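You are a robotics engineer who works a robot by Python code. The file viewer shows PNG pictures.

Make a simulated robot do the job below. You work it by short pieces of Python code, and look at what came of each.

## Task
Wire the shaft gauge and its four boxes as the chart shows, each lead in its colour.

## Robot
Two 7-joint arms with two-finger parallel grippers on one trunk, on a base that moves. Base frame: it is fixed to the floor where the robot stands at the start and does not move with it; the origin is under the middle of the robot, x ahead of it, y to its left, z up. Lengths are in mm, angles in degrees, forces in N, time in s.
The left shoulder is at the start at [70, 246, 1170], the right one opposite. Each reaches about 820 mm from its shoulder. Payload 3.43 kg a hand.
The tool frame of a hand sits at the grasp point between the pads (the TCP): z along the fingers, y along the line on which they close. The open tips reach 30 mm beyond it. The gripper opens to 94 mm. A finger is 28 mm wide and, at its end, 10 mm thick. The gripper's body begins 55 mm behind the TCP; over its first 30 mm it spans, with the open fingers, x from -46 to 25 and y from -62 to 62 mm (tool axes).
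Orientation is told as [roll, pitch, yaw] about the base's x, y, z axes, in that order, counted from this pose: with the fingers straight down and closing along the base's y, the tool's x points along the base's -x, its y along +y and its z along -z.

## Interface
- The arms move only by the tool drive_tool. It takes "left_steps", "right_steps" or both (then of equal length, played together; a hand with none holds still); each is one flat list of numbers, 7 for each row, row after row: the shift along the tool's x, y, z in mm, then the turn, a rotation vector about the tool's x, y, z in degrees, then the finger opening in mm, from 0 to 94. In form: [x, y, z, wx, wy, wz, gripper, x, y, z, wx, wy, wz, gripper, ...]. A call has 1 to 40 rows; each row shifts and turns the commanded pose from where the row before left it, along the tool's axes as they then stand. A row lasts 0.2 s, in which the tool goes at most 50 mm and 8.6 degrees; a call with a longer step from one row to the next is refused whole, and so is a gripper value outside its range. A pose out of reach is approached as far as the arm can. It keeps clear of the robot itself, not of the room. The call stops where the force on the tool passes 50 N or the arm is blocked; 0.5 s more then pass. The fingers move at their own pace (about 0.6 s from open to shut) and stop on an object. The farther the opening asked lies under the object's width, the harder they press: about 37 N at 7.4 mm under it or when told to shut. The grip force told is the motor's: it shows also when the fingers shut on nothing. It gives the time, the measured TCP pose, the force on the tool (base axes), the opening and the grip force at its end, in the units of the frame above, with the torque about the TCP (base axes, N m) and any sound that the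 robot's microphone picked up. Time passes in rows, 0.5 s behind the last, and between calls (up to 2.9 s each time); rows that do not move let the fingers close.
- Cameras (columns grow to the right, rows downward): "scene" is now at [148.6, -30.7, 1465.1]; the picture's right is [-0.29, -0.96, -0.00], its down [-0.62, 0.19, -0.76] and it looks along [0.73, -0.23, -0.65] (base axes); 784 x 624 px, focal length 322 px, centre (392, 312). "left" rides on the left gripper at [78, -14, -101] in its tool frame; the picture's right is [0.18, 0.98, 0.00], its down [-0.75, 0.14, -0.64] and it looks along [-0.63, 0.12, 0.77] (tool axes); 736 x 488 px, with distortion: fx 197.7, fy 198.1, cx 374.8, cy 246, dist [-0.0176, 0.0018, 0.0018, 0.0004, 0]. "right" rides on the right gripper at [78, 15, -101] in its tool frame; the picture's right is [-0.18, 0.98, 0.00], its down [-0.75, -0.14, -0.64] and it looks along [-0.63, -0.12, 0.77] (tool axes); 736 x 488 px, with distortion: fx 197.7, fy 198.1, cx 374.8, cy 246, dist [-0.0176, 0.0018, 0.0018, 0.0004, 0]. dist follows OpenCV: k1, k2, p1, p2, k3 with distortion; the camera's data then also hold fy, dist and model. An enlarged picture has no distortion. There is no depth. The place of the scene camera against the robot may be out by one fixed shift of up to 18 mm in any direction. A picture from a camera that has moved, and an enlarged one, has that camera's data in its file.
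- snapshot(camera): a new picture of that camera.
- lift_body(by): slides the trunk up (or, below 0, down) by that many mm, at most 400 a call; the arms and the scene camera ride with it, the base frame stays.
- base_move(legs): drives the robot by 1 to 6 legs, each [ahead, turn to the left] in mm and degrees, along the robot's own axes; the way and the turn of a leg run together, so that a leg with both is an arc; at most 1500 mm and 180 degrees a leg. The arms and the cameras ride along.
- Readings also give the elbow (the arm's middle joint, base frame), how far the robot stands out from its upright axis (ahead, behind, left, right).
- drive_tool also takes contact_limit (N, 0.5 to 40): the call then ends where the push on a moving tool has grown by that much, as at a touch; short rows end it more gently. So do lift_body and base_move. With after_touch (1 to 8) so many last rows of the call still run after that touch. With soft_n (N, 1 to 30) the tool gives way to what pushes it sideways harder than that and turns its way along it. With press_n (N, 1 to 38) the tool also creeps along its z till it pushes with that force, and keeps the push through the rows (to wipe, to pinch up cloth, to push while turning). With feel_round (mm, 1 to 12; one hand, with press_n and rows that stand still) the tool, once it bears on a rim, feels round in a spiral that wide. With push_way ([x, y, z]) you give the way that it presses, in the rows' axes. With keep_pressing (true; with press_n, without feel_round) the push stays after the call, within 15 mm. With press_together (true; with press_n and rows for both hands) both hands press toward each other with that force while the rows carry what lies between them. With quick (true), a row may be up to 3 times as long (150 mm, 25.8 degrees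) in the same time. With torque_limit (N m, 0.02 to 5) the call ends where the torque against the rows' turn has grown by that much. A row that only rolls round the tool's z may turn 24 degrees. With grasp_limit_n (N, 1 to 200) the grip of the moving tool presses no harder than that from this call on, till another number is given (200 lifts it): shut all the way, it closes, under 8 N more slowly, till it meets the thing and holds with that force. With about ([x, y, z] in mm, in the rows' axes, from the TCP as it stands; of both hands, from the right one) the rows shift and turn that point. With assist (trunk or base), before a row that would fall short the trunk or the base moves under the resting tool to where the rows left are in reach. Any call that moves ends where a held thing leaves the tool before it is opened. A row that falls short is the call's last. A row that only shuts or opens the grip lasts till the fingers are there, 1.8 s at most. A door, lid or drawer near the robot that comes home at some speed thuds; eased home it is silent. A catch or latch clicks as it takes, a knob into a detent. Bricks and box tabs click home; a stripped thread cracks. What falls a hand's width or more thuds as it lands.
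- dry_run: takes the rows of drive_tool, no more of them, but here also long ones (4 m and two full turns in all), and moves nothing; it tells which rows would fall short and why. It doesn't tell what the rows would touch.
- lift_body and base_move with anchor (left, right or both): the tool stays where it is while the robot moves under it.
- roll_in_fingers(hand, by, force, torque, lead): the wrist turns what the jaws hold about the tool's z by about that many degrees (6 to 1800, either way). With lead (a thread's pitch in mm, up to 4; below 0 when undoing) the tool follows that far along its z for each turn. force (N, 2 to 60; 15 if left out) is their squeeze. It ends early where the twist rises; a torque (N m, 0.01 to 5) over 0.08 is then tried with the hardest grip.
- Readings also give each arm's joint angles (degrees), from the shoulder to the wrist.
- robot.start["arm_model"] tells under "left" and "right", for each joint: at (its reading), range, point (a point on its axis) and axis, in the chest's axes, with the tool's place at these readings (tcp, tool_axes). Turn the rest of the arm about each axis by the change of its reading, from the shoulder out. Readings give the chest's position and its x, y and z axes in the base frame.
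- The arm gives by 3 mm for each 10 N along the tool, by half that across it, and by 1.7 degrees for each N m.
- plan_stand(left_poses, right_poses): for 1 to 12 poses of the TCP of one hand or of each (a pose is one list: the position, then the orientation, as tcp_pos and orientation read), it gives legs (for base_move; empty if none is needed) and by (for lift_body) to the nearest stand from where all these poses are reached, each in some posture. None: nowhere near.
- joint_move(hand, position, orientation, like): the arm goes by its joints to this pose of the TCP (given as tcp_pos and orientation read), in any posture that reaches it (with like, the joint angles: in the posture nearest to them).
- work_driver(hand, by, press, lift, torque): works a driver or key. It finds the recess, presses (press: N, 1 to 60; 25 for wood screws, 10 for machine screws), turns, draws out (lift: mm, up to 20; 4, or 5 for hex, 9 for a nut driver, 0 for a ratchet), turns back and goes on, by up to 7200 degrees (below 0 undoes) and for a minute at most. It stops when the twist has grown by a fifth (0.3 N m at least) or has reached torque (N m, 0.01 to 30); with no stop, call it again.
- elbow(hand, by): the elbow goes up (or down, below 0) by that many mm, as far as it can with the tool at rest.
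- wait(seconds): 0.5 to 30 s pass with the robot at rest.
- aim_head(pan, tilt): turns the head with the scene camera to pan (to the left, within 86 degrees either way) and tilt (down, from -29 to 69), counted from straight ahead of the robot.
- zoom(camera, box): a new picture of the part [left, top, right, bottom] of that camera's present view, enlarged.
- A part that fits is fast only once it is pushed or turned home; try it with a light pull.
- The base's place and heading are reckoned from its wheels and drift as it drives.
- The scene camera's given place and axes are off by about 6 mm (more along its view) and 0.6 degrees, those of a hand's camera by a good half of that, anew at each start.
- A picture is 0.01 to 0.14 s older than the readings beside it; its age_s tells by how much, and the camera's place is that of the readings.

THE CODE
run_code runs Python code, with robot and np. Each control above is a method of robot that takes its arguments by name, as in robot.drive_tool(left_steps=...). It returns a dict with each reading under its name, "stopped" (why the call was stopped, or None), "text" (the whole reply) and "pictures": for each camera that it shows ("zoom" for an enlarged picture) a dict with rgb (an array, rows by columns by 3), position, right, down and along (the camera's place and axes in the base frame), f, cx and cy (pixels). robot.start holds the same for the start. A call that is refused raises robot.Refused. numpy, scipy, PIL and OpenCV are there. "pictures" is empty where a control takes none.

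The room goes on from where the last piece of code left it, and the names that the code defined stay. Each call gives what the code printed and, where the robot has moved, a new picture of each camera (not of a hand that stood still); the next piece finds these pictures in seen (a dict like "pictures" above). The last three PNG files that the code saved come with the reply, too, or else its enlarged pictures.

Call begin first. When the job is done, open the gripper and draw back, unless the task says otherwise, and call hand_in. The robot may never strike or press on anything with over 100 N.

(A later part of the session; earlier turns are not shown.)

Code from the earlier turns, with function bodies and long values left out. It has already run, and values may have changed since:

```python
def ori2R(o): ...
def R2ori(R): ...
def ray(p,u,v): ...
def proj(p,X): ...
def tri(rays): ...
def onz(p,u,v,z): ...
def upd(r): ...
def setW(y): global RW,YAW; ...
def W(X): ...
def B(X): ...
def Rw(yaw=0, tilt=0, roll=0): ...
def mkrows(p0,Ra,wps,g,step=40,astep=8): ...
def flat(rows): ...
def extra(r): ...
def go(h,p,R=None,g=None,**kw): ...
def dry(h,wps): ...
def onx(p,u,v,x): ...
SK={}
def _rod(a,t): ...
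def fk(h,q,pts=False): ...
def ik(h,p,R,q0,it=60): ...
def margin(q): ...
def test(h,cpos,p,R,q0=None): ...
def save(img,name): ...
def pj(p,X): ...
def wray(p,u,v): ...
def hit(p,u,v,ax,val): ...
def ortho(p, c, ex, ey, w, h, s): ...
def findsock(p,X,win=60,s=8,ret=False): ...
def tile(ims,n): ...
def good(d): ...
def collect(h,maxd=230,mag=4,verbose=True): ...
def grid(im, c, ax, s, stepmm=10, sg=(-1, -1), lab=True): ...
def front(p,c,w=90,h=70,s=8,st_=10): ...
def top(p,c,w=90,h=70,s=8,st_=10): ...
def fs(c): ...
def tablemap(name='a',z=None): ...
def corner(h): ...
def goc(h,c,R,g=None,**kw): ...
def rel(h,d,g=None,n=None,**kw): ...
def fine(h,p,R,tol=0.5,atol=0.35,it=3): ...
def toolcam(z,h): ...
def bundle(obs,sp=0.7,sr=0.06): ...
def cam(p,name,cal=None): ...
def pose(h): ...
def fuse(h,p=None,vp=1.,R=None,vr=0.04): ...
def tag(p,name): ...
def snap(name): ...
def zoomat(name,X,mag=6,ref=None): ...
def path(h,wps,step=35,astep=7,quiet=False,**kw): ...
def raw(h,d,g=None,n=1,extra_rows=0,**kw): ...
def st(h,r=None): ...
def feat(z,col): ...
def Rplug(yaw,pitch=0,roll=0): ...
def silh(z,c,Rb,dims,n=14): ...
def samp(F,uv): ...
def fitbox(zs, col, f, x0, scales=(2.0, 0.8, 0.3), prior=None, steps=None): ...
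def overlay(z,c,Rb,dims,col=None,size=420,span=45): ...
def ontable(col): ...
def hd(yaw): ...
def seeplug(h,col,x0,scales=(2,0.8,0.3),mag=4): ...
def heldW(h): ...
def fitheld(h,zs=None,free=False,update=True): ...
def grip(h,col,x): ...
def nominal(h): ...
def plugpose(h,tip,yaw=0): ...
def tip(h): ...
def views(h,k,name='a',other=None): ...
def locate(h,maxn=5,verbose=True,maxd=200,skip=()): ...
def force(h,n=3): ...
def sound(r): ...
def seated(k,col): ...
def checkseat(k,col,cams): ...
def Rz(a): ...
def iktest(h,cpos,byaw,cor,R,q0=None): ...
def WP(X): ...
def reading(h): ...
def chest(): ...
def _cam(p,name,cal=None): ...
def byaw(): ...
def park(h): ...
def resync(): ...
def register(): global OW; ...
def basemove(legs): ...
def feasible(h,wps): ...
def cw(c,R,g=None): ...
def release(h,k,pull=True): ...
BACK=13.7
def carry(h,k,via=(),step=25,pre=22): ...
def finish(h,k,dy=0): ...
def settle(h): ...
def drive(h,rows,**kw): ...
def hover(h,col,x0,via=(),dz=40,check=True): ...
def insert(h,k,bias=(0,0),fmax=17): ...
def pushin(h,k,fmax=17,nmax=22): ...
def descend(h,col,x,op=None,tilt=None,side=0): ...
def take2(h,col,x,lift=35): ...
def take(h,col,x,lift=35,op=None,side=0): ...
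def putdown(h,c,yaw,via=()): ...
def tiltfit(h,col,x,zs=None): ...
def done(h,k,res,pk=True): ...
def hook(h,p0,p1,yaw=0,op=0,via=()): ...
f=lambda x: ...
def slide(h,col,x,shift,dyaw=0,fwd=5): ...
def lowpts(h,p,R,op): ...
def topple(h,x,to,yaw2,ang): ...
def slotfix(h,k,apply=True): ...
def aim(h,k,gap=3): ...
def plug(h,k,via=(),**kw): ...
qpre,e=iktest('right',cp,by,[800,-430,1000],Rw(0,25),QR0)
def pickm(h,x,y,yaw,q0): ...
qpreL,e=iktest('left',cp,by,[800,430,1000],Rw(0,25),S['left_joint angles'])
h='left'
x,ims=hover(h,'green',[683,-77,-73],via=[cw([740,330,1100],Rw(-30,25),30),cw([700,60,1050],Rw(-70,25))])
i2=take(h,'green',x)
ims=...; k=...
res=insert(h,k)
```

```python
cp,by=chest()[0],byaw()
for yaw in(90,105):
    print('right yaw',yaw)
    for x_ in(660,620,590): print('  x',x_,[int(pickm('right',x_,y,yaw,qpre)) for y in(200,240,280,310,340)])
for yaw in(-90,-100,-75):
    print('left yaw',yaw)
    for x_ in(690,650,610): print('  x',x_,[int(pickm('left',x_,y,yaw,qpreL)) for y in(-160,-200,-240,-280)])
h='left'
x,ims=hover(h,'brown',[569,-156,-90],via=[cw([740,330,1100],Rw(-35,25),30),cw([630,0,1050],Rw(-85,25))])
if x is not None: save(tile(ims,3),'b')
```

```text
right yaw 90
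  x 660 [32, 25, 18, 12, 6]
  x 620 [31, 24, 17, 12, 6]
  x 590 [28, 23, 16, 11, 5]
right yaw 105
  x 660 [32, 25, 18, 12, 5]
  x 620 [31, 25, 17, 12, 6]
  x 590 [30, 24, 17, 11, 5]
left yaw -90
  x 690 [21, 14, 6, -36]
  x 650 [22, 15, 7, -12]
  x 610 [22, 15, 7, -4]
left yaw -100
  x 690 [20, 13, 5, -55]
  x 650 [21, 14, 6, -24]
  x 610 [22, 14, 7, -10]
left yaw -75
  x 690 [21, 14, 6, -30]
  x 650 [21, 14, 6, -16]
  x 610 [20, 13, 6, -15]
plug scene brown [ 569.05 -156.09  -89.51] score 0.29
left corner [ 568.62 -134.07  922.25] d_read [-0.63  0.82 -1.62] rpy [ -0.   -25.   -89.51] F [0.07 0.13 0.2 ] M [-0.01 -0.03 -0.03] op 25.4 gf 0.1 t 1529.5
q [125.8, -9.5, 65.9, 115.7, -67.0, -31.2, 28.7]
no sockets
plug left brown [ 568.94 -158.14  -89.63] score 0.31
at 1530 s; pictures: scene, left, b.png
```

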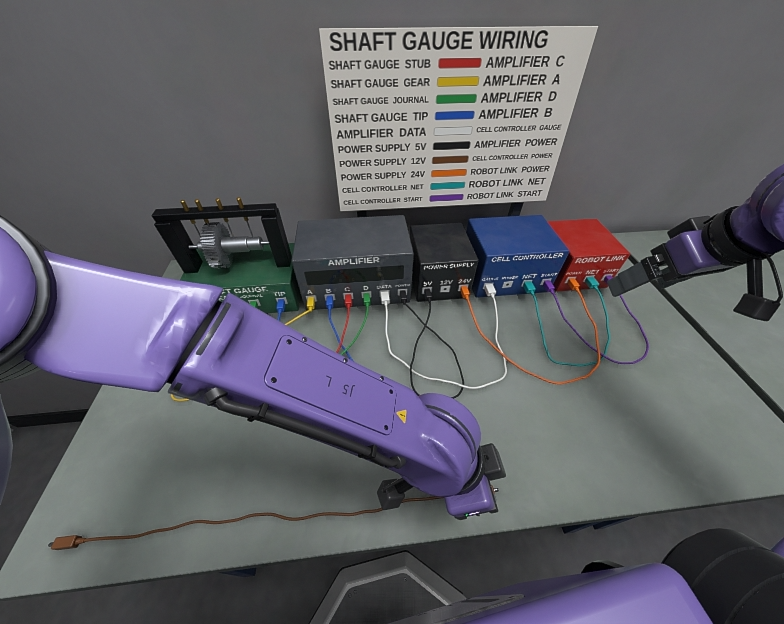

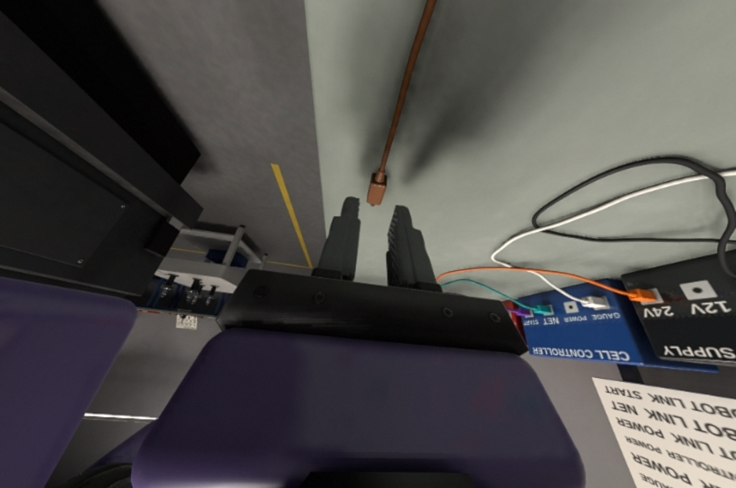

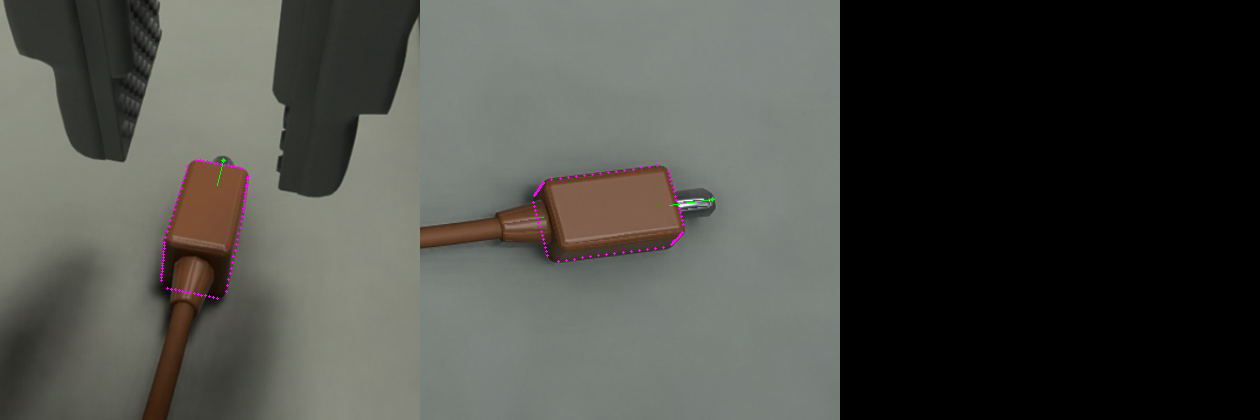

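```python
i2=take(h,'brown',x)
if i2:
    save(tile(i2,3),'b')
    wps=[cw([660,-170,1000],Rw(-90,25)),cw([700,-170,1120],Rw(-85,32)),cw([700,-160,1275],Rw(-80,45))]
    t=feasible(h,wps);print(t[:300])
    if t.startswith('every'): path(h,wps,step=10,astep=3);tablemap()
```

```text
no sockets
left corner [ 568.33 -144.28  882.63] d_read [-1.09  0.33  0.31] rpy [ -0.02 -25.17 -89.47] F [ 0.25 -0.13  0.3 ] M [ 0.01 -0.01 -0.01] op 23.7 gf 0.1 t 1535.0
plug left brown [ 569.32 -156.06  -89.91] score 0.29
shift since hover [ 0.37  2.08 -0.28]
left corner [ 568.33 -144.28  882.63] d_read [-0.91  0.07  0.11] rpy [ -0.02 -25.17 -89.47] F [-0.75  0.71 -0.5 ] M [-0.02 -0.03  0.02] op 12.8 gf 37.4 t 1536.0
left corner [ 568.25 -144.3   917.73] d_read [-0.55 -0.14  0.7 ] rpy [ -0.02 -25.17 -89.47] F [-0.47  0.48 -0.4 ] M [ 0.02 -0.03 -0.01] op 12.8 gf 37.4 t 1537.2
held fit [ 1.77 -0.24 -0.02 -0.1  -0.51 -0.12] score 0.20 centre in tool [-2.8  -0.05 28.7 ]
every row is in reach
left corner [ 701.85 -159.13 1274.06] d_read [ 1.   -0.63 -0.2 ] rpy [  0.   -44.9  -80.13] F [0.2  0.69 0.1 ] M [-0.03 -0.01 -0.01] op 12.8 gf 37.3 t 1546.8
at 1547 s; pictures: scene, left, b.png, a.png
```

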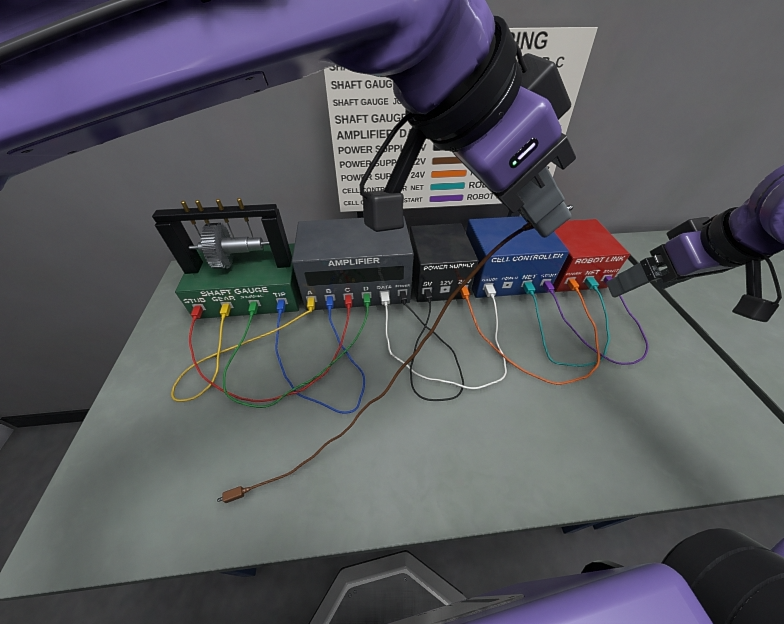

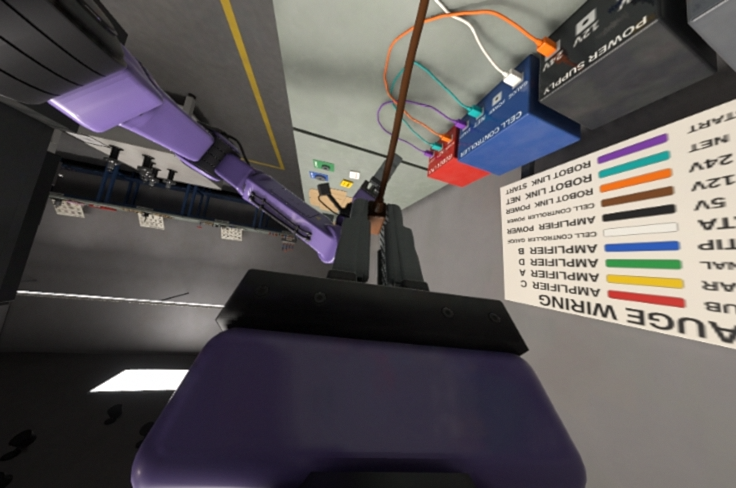

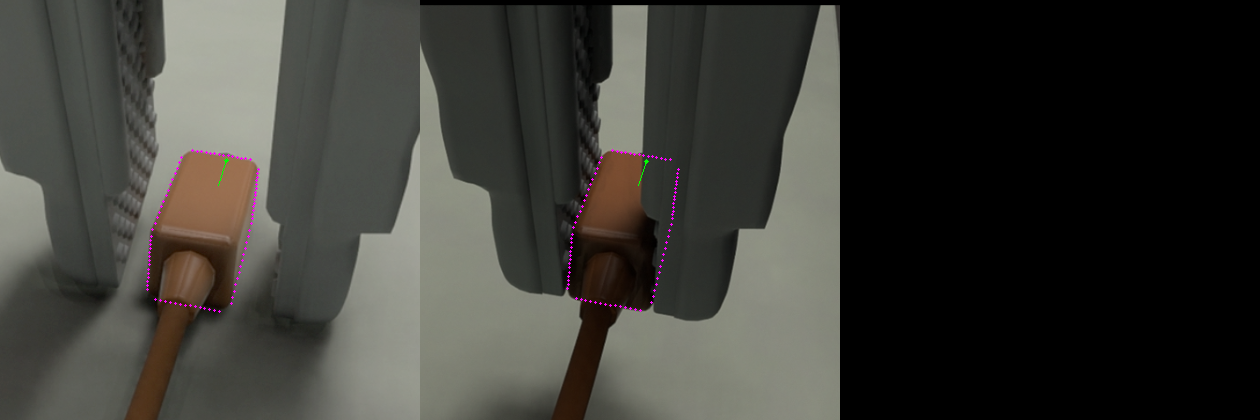

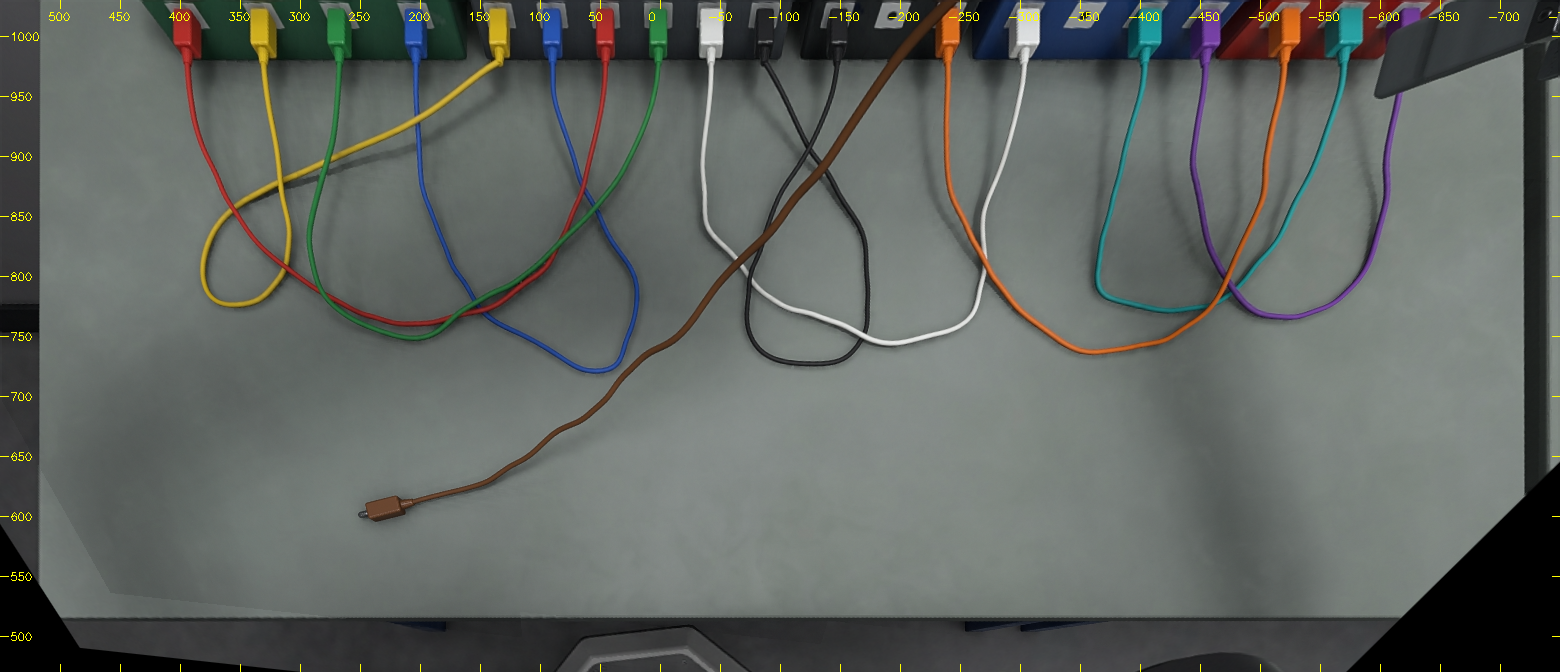

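```python
ok=putdown(h,[660,-195],-105,via=[cw([770,-140,1150],Rw(-88,32)),cw([780,-130,1020],Rw(-95,25)),cw([720,-170,945],Rw(-105,25))])
print(ok)
if ok:
    path(h,[([660,-150,1040],Rw(-90,25)),([720,200,1100],Rw(-40,25))],quiet=True);park(h);tablemap()
```

```text
left corner [ 657.26 -197.09  902.52] d_read [-0.82 -0.39 -0.19] rpy [  -0.16  -24.97 -104.79] F [ 0.22 -0.04  1.3 ] M [ 0.01 -0.01  0.04] op 12.8 gf 37.3 t 1566.0
left corner [ 660.34 -194.38  883.04] d_read [0.54 0.97 0.69] rpy [   0.  -25. -105.] F [ 0.1   0.03 -0.2 ] M [ 0.   -0.04  0.  ] op 12.8 gf 36.9 t 1567.9
True
at 1576 s; pictures: scene, left, a.png
```

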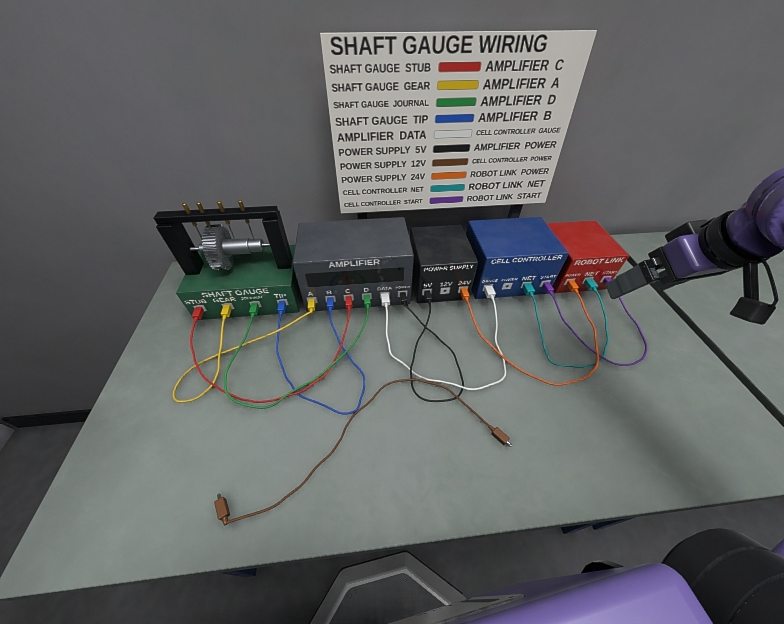

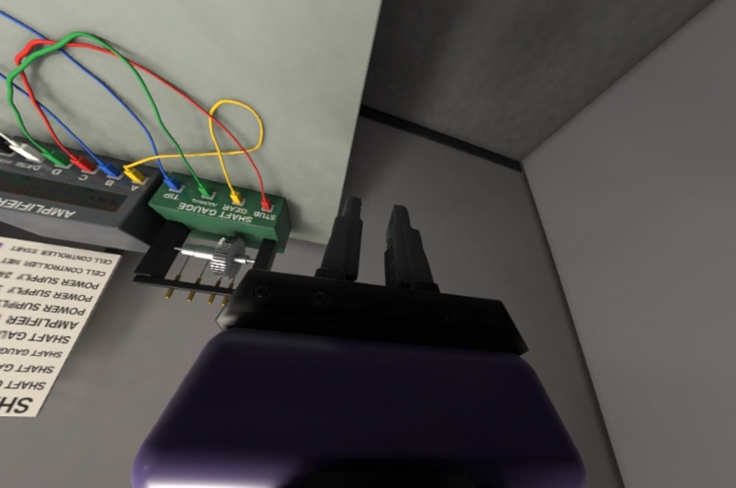

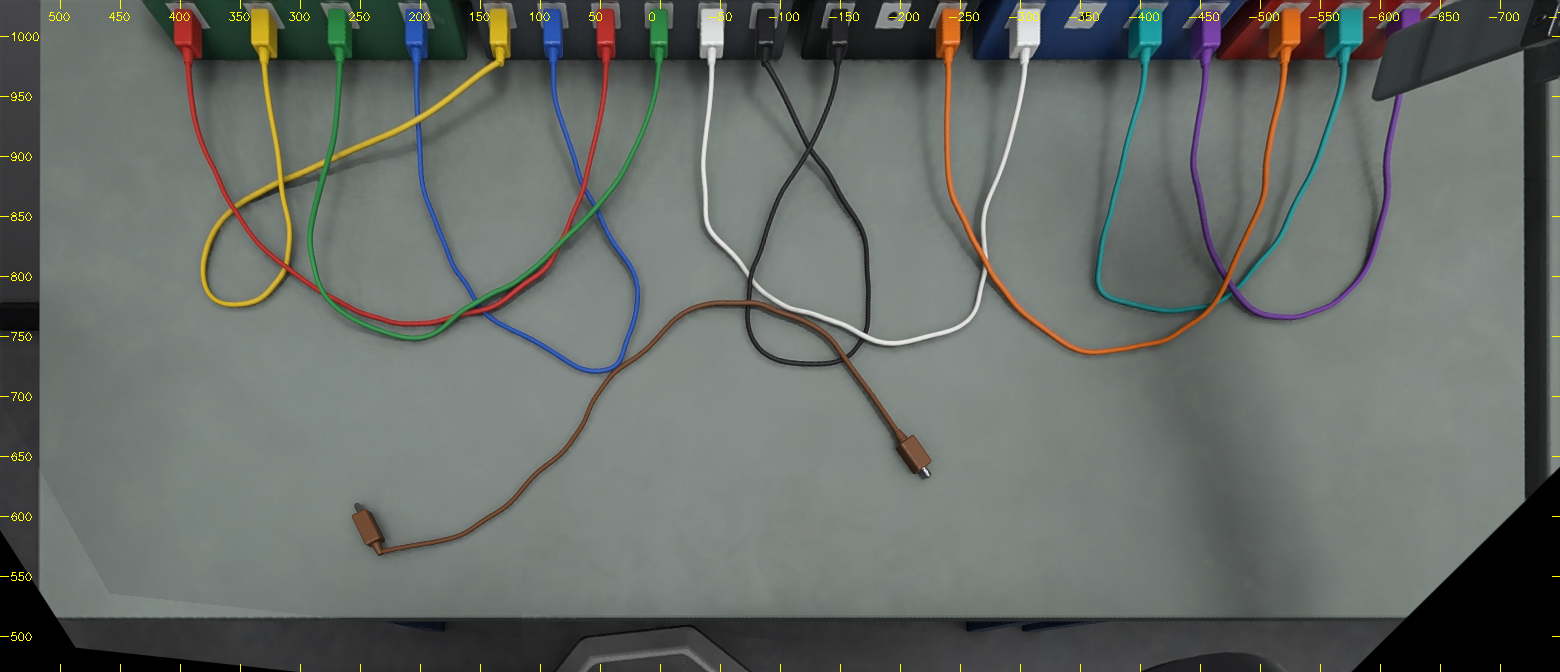

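```python
cp,by=chest()[0],byaw()
x,z=seeplug('scene','brown',[591,244,28]);xr,z2=seeplug('scene','brown',[650,-211,-145])
print(pickm('right',*x,qpre),pickm('left',*x,qpreL),pickm('right',*xr,qpre),pickm('left',*xr,qpreL))
c=np.array([x[0],x[1],0])-BACK*hd(x[2])
print(feasible('right',[cw([760,-200,1090],Rw(25,25)),cw([660,120,1050],Rw(45,25)),cw(c+[0,0,970],Rw(x[2],25)),cw(c+[0,0,882],Rw(x[2],25))])[:600])
print([(yw,int(pickm('right',591,244,yw,qpre))) for yw in(20,30,40,50,60,75)])
save(tile([overlay(z,*ontable('brown')(x),'brown'),overlay(z2,*ontable('brown')(xr),'brown')],3),'b')
```

```text
plug scene brown [589.83 243.56  26.09] score 0.32
plug scene brown [ 651.55 -211.79 -144.7 ] score 0.40
7.003478470162785 -159.25679400636162 2.686084393237813 0.9834852539784258
every row is in reach
[(20, 4), (30, 8), (40, 11), (50, 14), (60, 17), (75, 20)]
at 1576 s; pictures: scene, b.png
```

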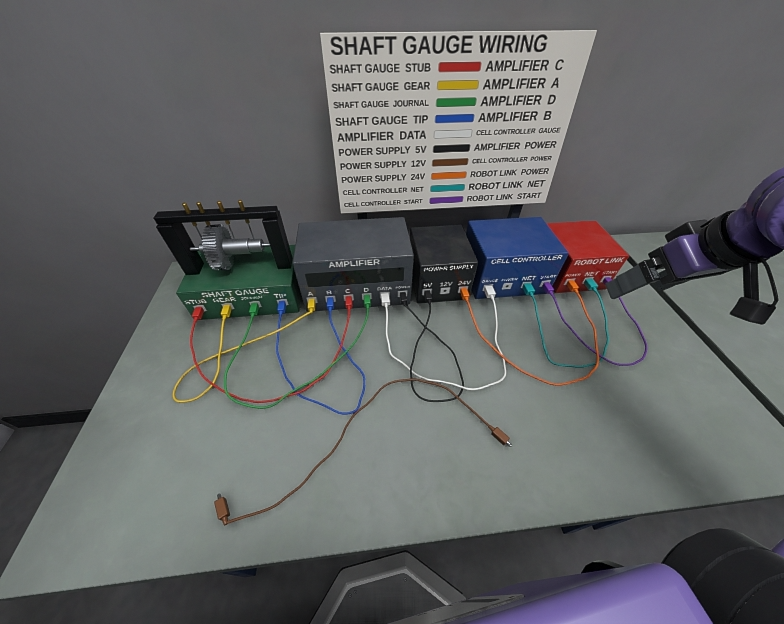

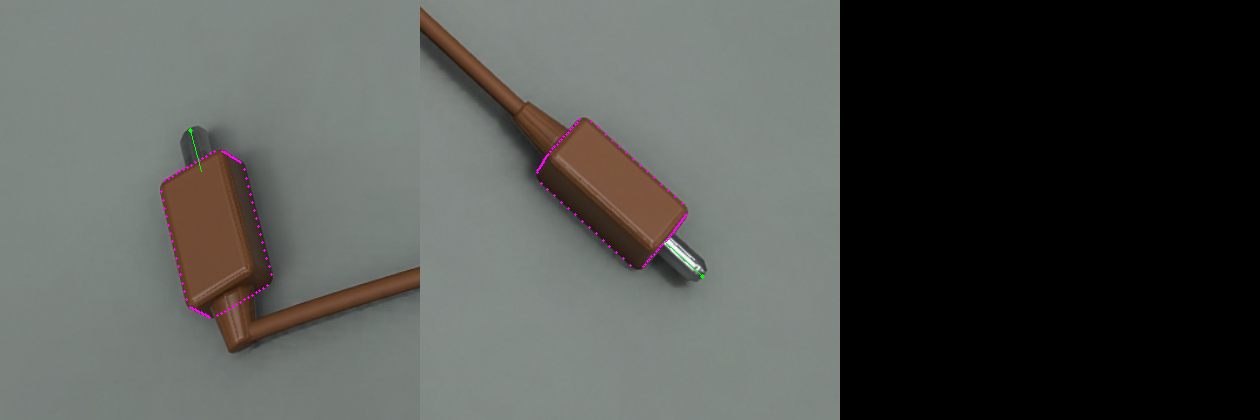

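```python
h='right'
x,ims=hover(h,'brown',x,via=[cw([760,-200,1090],Rw(25,25),30),cw([660,120,1050],Rw(45,25))])
if x is not None: save(tile(ims,3),'b')
```

```text
plug scene brown [589.85 243.57  25.96] score 0.32
right corner [570.51 234.13 923.31] d_read [0.43 0.16 1.03] rpy [  0.   -25.    25.96] F [-0.45 -0.56 -1.1 ] M [ 0.02 -0.    0.  ] op 26.1 gf 0.1 t 1582.8
q [112.1, -19.9, 74.8, 103.3, -76.4, -82.1, 131.3]
no sockets
plug right brown [587.96 243.86  25.91] score 0.23
at 1583 s; pictures: scene, right, b.png
```

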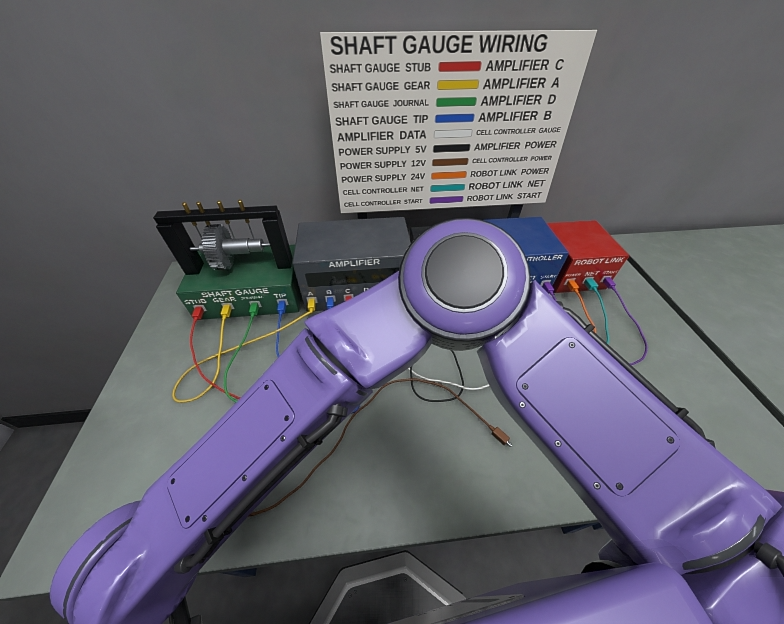

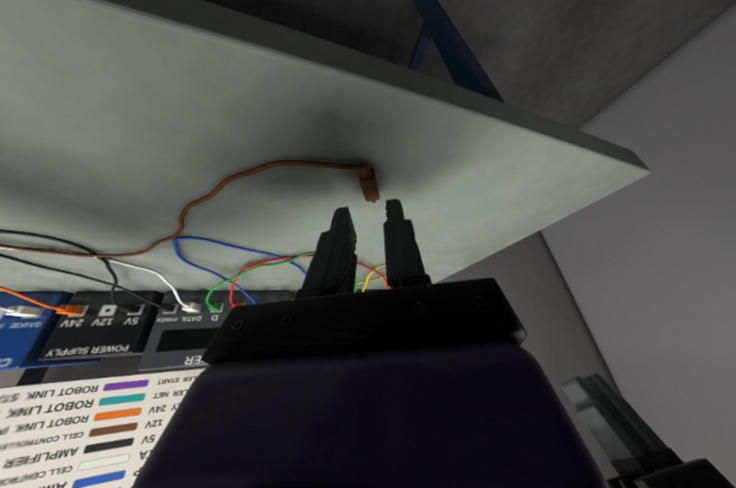

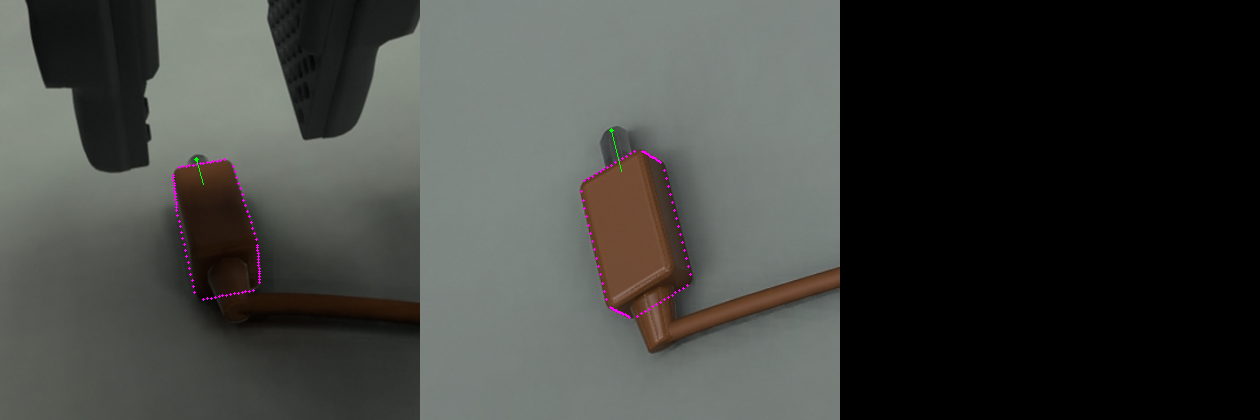

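```python
c=np.array([x[0],x[1],0])-BACK*hd(x[2])
t=feasible(h,[cw(c+[0,0,904],Rw(x[2],25)),cw(c+[0,0,882],Rw(x[2],25)),cw(c+[0,0,920],Rw(x[2],25))]);print(t[:300])
if t.startswith('every'):
    i2=take(h,'brown',x)
    if i2: save(tile(i2,3),'b')
wps=[cw([640,190,1000],Rw(40,25)),cw([700,110,1200],Rw(42,42)),cw([700,-50,1370],Rw(35,62)),cw([690,-185,1440],Rw(20,70)),cw([685,-200,1545],Rw(15,72)),cw([705,-620,1545],Rw(-10,68))]
print(feasible(h,wps)[:300])
```

```text
every row is in reach
no sockets
right corner [575.78 237.69 882.69] d_read [1.04 0.48 0.44] rpy [  0.09 -24.95  25.95] F [0.51 0.37 0.1 ] M [-0.   -0.03  0.  ] op 24.0 gf 0.1 t 1588.5
plug right brown [588.25 242.88  25.6 ] score 0.25
shift since hover [ 0.28 -0.98 -0.31]
right corner [575.78 237.69 882.69] d_read [0.97 0.36 0.24] rpy [  0.09 -24.95  25.95] F [-0.54 -0.28 -0.6 ] M [ 0.03 -0.03  0.  ] op 12.9 gf 36.7 t 1589.5
right corner [575.63 237.8  917.42] d_read [-1.02  0.73 -1.88] rpy [  0.09 -24.95  25.95] F [ 0.22 -0.04 -0.6 ] M [-0.01  0.03 -0.01] op 12.9 gf 37.0 t 1590.7
held fit [ 0.17  0.41 -0.05 -0.14 -0.54  0.67] score 0.13 centre in tool [-3.4   0.28 28.13]
every row is in reach
at 1591 s; pictures: scene, right, b.png
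```

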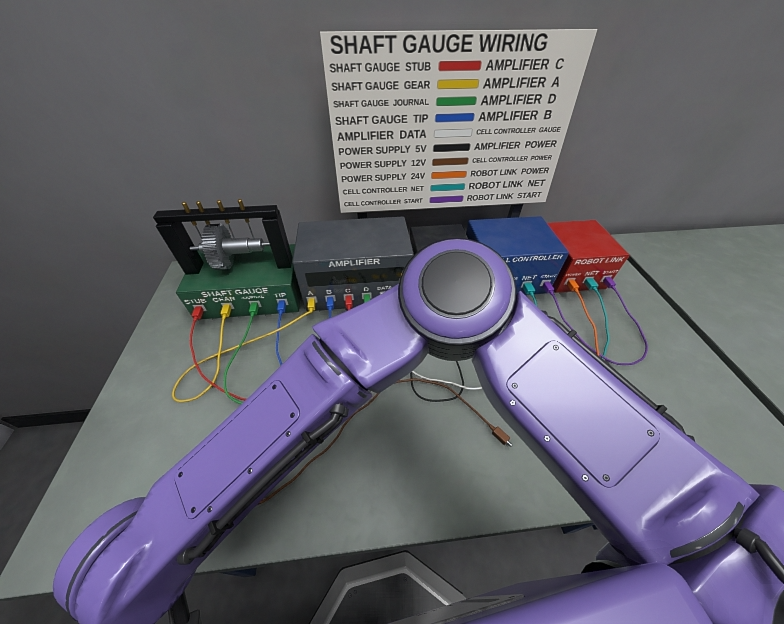

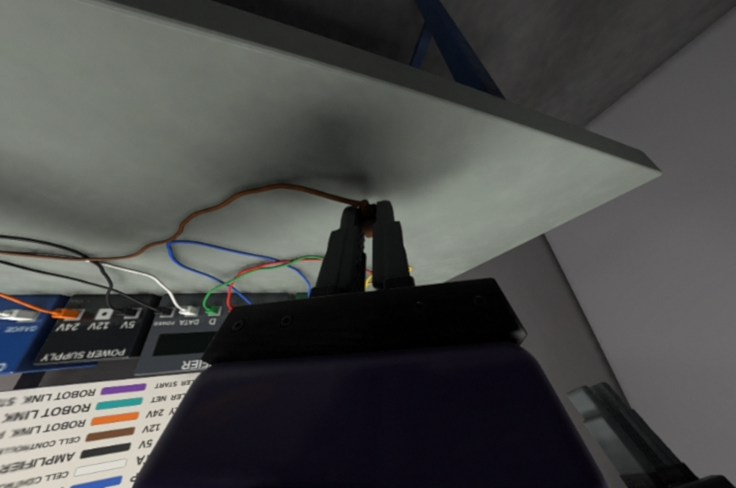

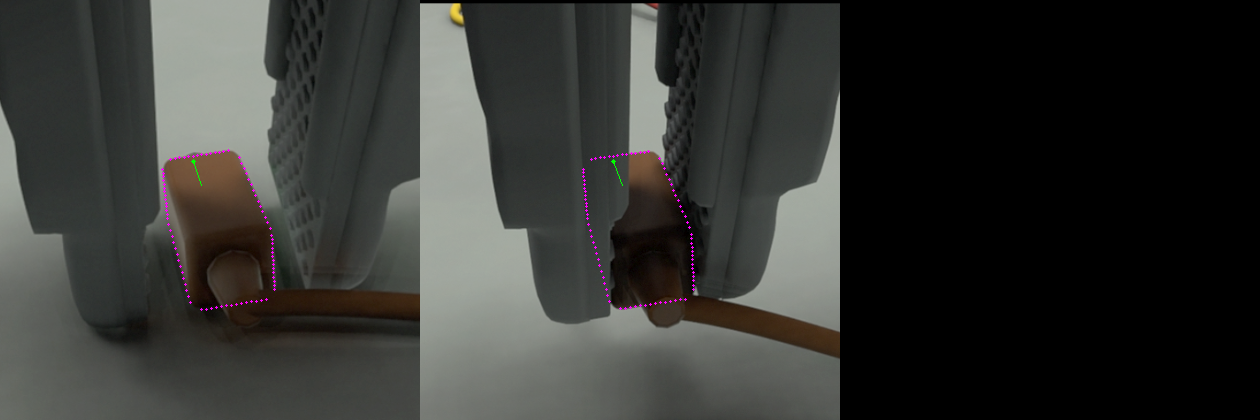

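```python
path(h,wps[:4],step=18,astep=4,quiet=True);path(h,wps[4:5],step=5,quiet=True)
z0=zoomat('scene',np.array([690,-170,930.]),3)
path(h,wps[5:],step=9,quiet=True);upd(robot.wait(seconds=3));st(h)
z=zoomat('scene',np.array([670,-590,930.]),3);save(np.hstack([z0['rgb'],z['rgb']]),'a')
```

```text
right corner [ 706.48 -622.32 1544.13] d_read [1.87 0.07 0.37] rpy [  0.25 -67.91 -10.22] F [ 1.01  0.11 -0.8 ] M [0.02 0.01 0.01] op 12.9 gf 36.9 t 1618.3
at 1618 s; pictures: scene, right, a.png
```

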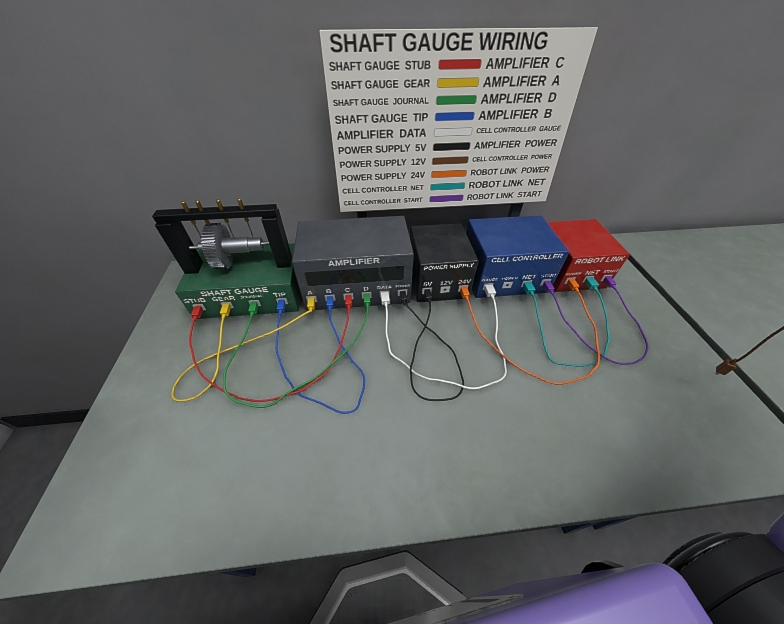

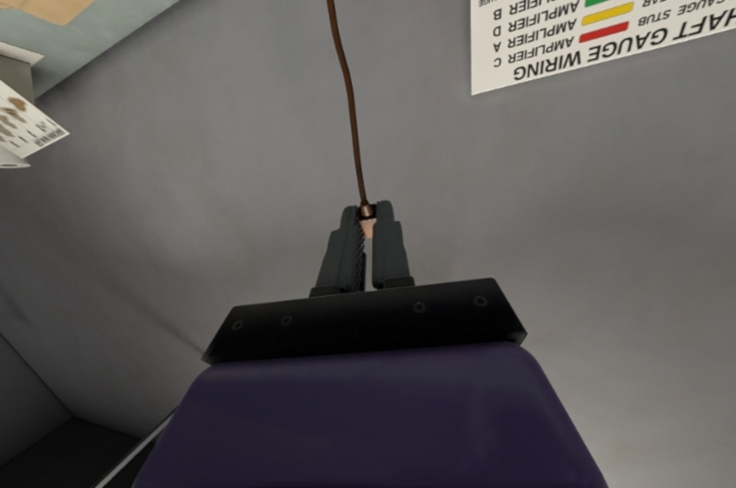

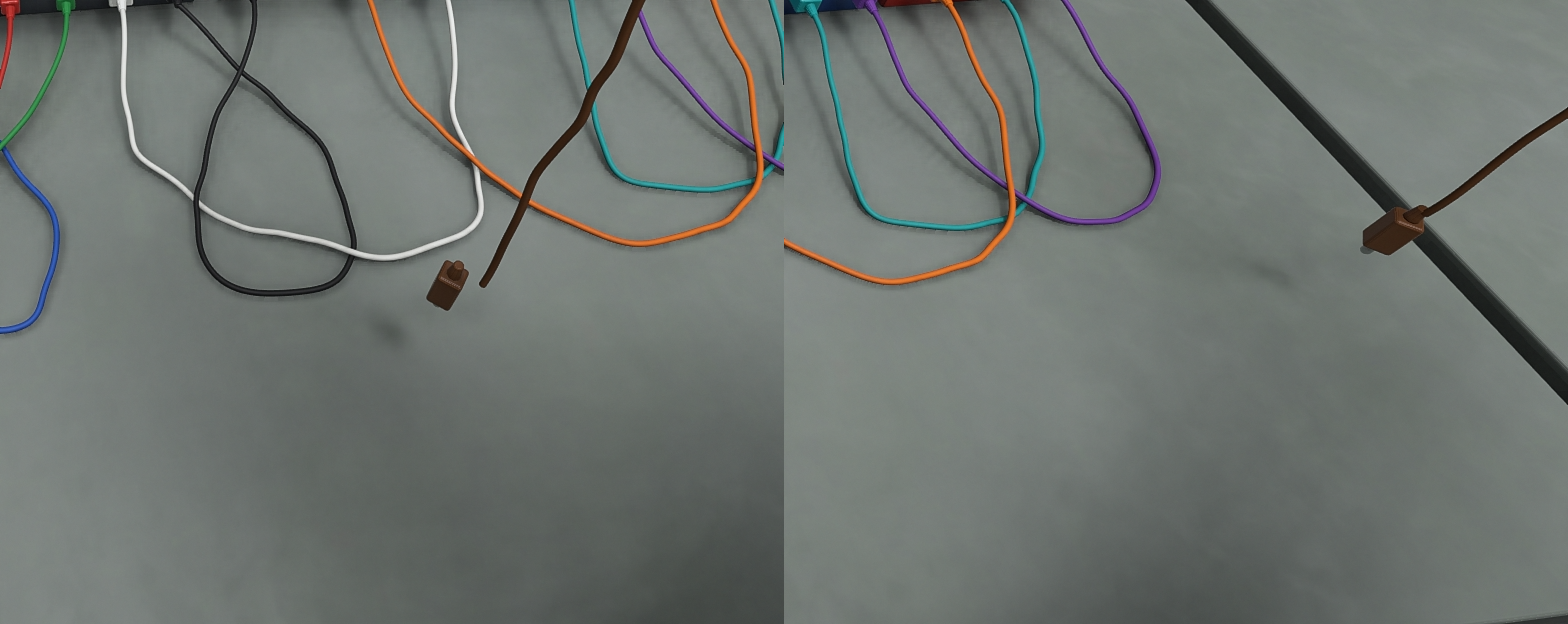

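```python
zz=1484
wps=[cw([712,-620,zz-1],Rw(-10,66)),cw([712,-590,zz-18],Rw(-10,64)),cw([715,-520,zz-62],Rw(-10,60)),cw([730,-380,zz-170],Rw(-5,48)),cw([800,-230,1130],Rw(0,30))]
print(feasible('right',wps)[:300])
path(h,wps[:1],step=4,quiet=True);upd(robot.wait(seconds=2))
r=path(h,wps[1:3],step=6,astep=3,quiet=True);r=path(h,wps[3:],step=14,astep=3)
z=zoomat('scene',np.array([670,-520,900.]),3);save(z['rgb'],'a')
```

```text
every row is in reach
right corner [ 799.35 -228.35 1129.69] d_read [-0.09  0.23 -0.04] rpy [ -0.06 -30.    -0.02] F [0.26 0.19 0.  ] M [-0.02 -0.03  0.03] op 12.9 gf 36.7 t 1635.7
at 1636 s; pictures: scene, right, a.png
```

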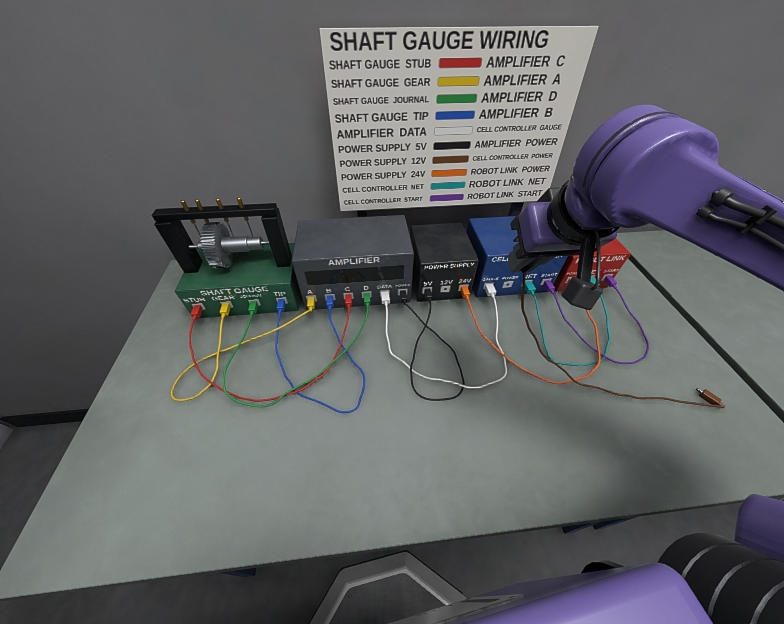

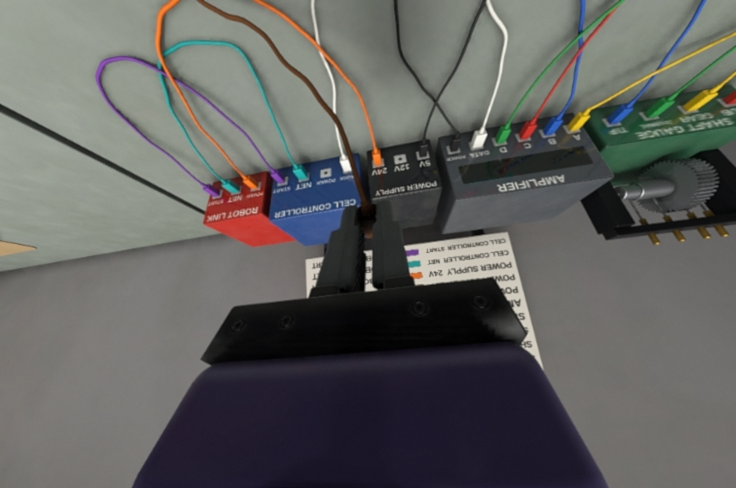

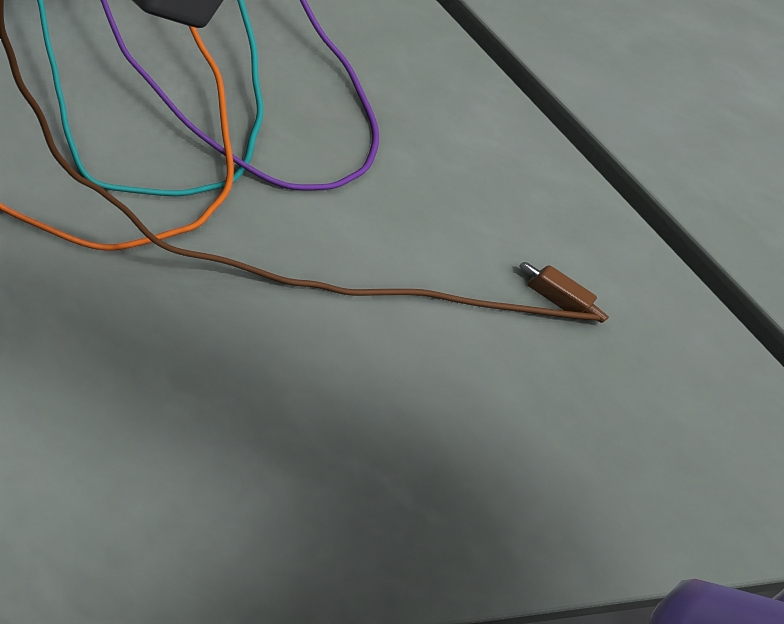

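```python
wps=[cw([750,-130,1135],Rw(12,32)),cw([745,-75,1135],Rw(15,32))];print(feasible(h,wps)[:200])
path(h,wps,step=7)
z=zoomat('scene',np.array([670,-520,900.]),3);save(z['rgb'],'a')
```

```text
every row is in reach
right corner [ 743.8   -74.88 1136.31] d_read [-0.58  0.07  0.67] rpy [  0.   -31.86  14.99] F [-0.2  -0.38  0.6 ] M [0.01 0.01 0.  ] op 12.9 gf 37.2 t 1641.2
at 1641 s; pictures: scene, right, a.png
```

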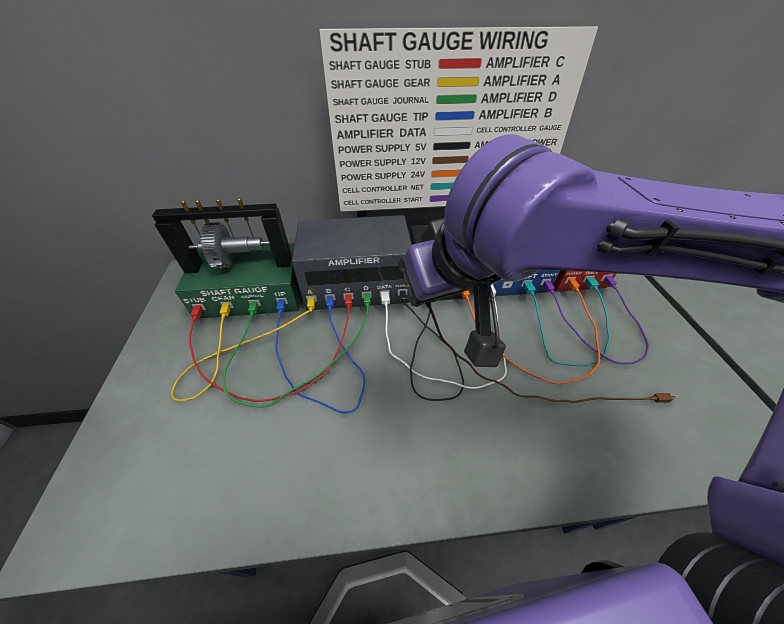

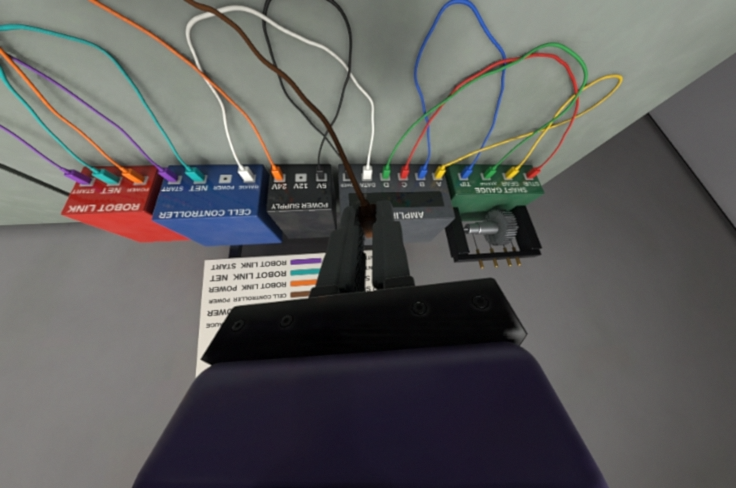

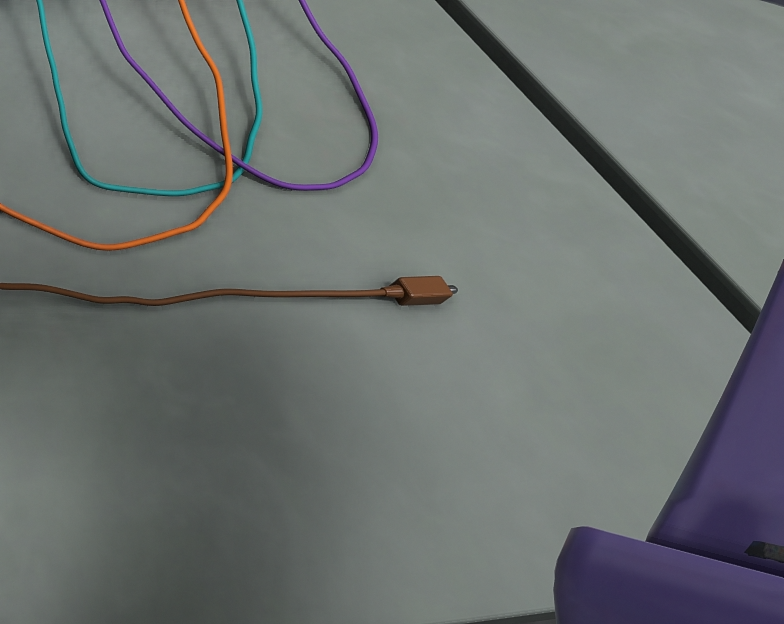

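```python
k='12V'
if carry(h,k,[cw([830,-175,1080],Rw(0,27)),cw([893,-183,990],Rw(0,25))]):
    im=aim(h,k,gap=10);ims=[im]+fitheld(h,update=False)+[front(zoomat(h,SK[n],5),SK[n],36,36,12,4) for n in('5V','GAUGE')];print(SK[k],SK['5V'],SK['GAUGE'],tip(h)-SK[k]);save(tile(ims,4),'c')
```

```text
right corner [ 926.03 -182.16  920.74] d_read [-0.24  0.1   0.59] rpy [  0. -25.  -0.] F [0.1  0.03 0.1 ] M [-0.    0.04 -0.03] op 12.9 gf 37.7 t 1645.8
slot [ 0.   -0.73 -0.12] 20.1 20.0
tip-sock [-18.27   1.1    0.05]
slot [ 0.   -0.44  0.02] 19.4 19.7
tip-sock [-11.95   0.44  -0.03]
held fit [ 0.97  0.17 -0.03  0.13 -0.76 -0.7 ] score 0.17 centre in tool [-3.79  0.17 28.61]
[ 984.99 -182.25  922.03] [ 984.94 -139.    922.03] [ 984.97 -285.94  922.05] [-11.95   0.44  -0.03]
at 1648 s; pictures: scene, right, c.png
```

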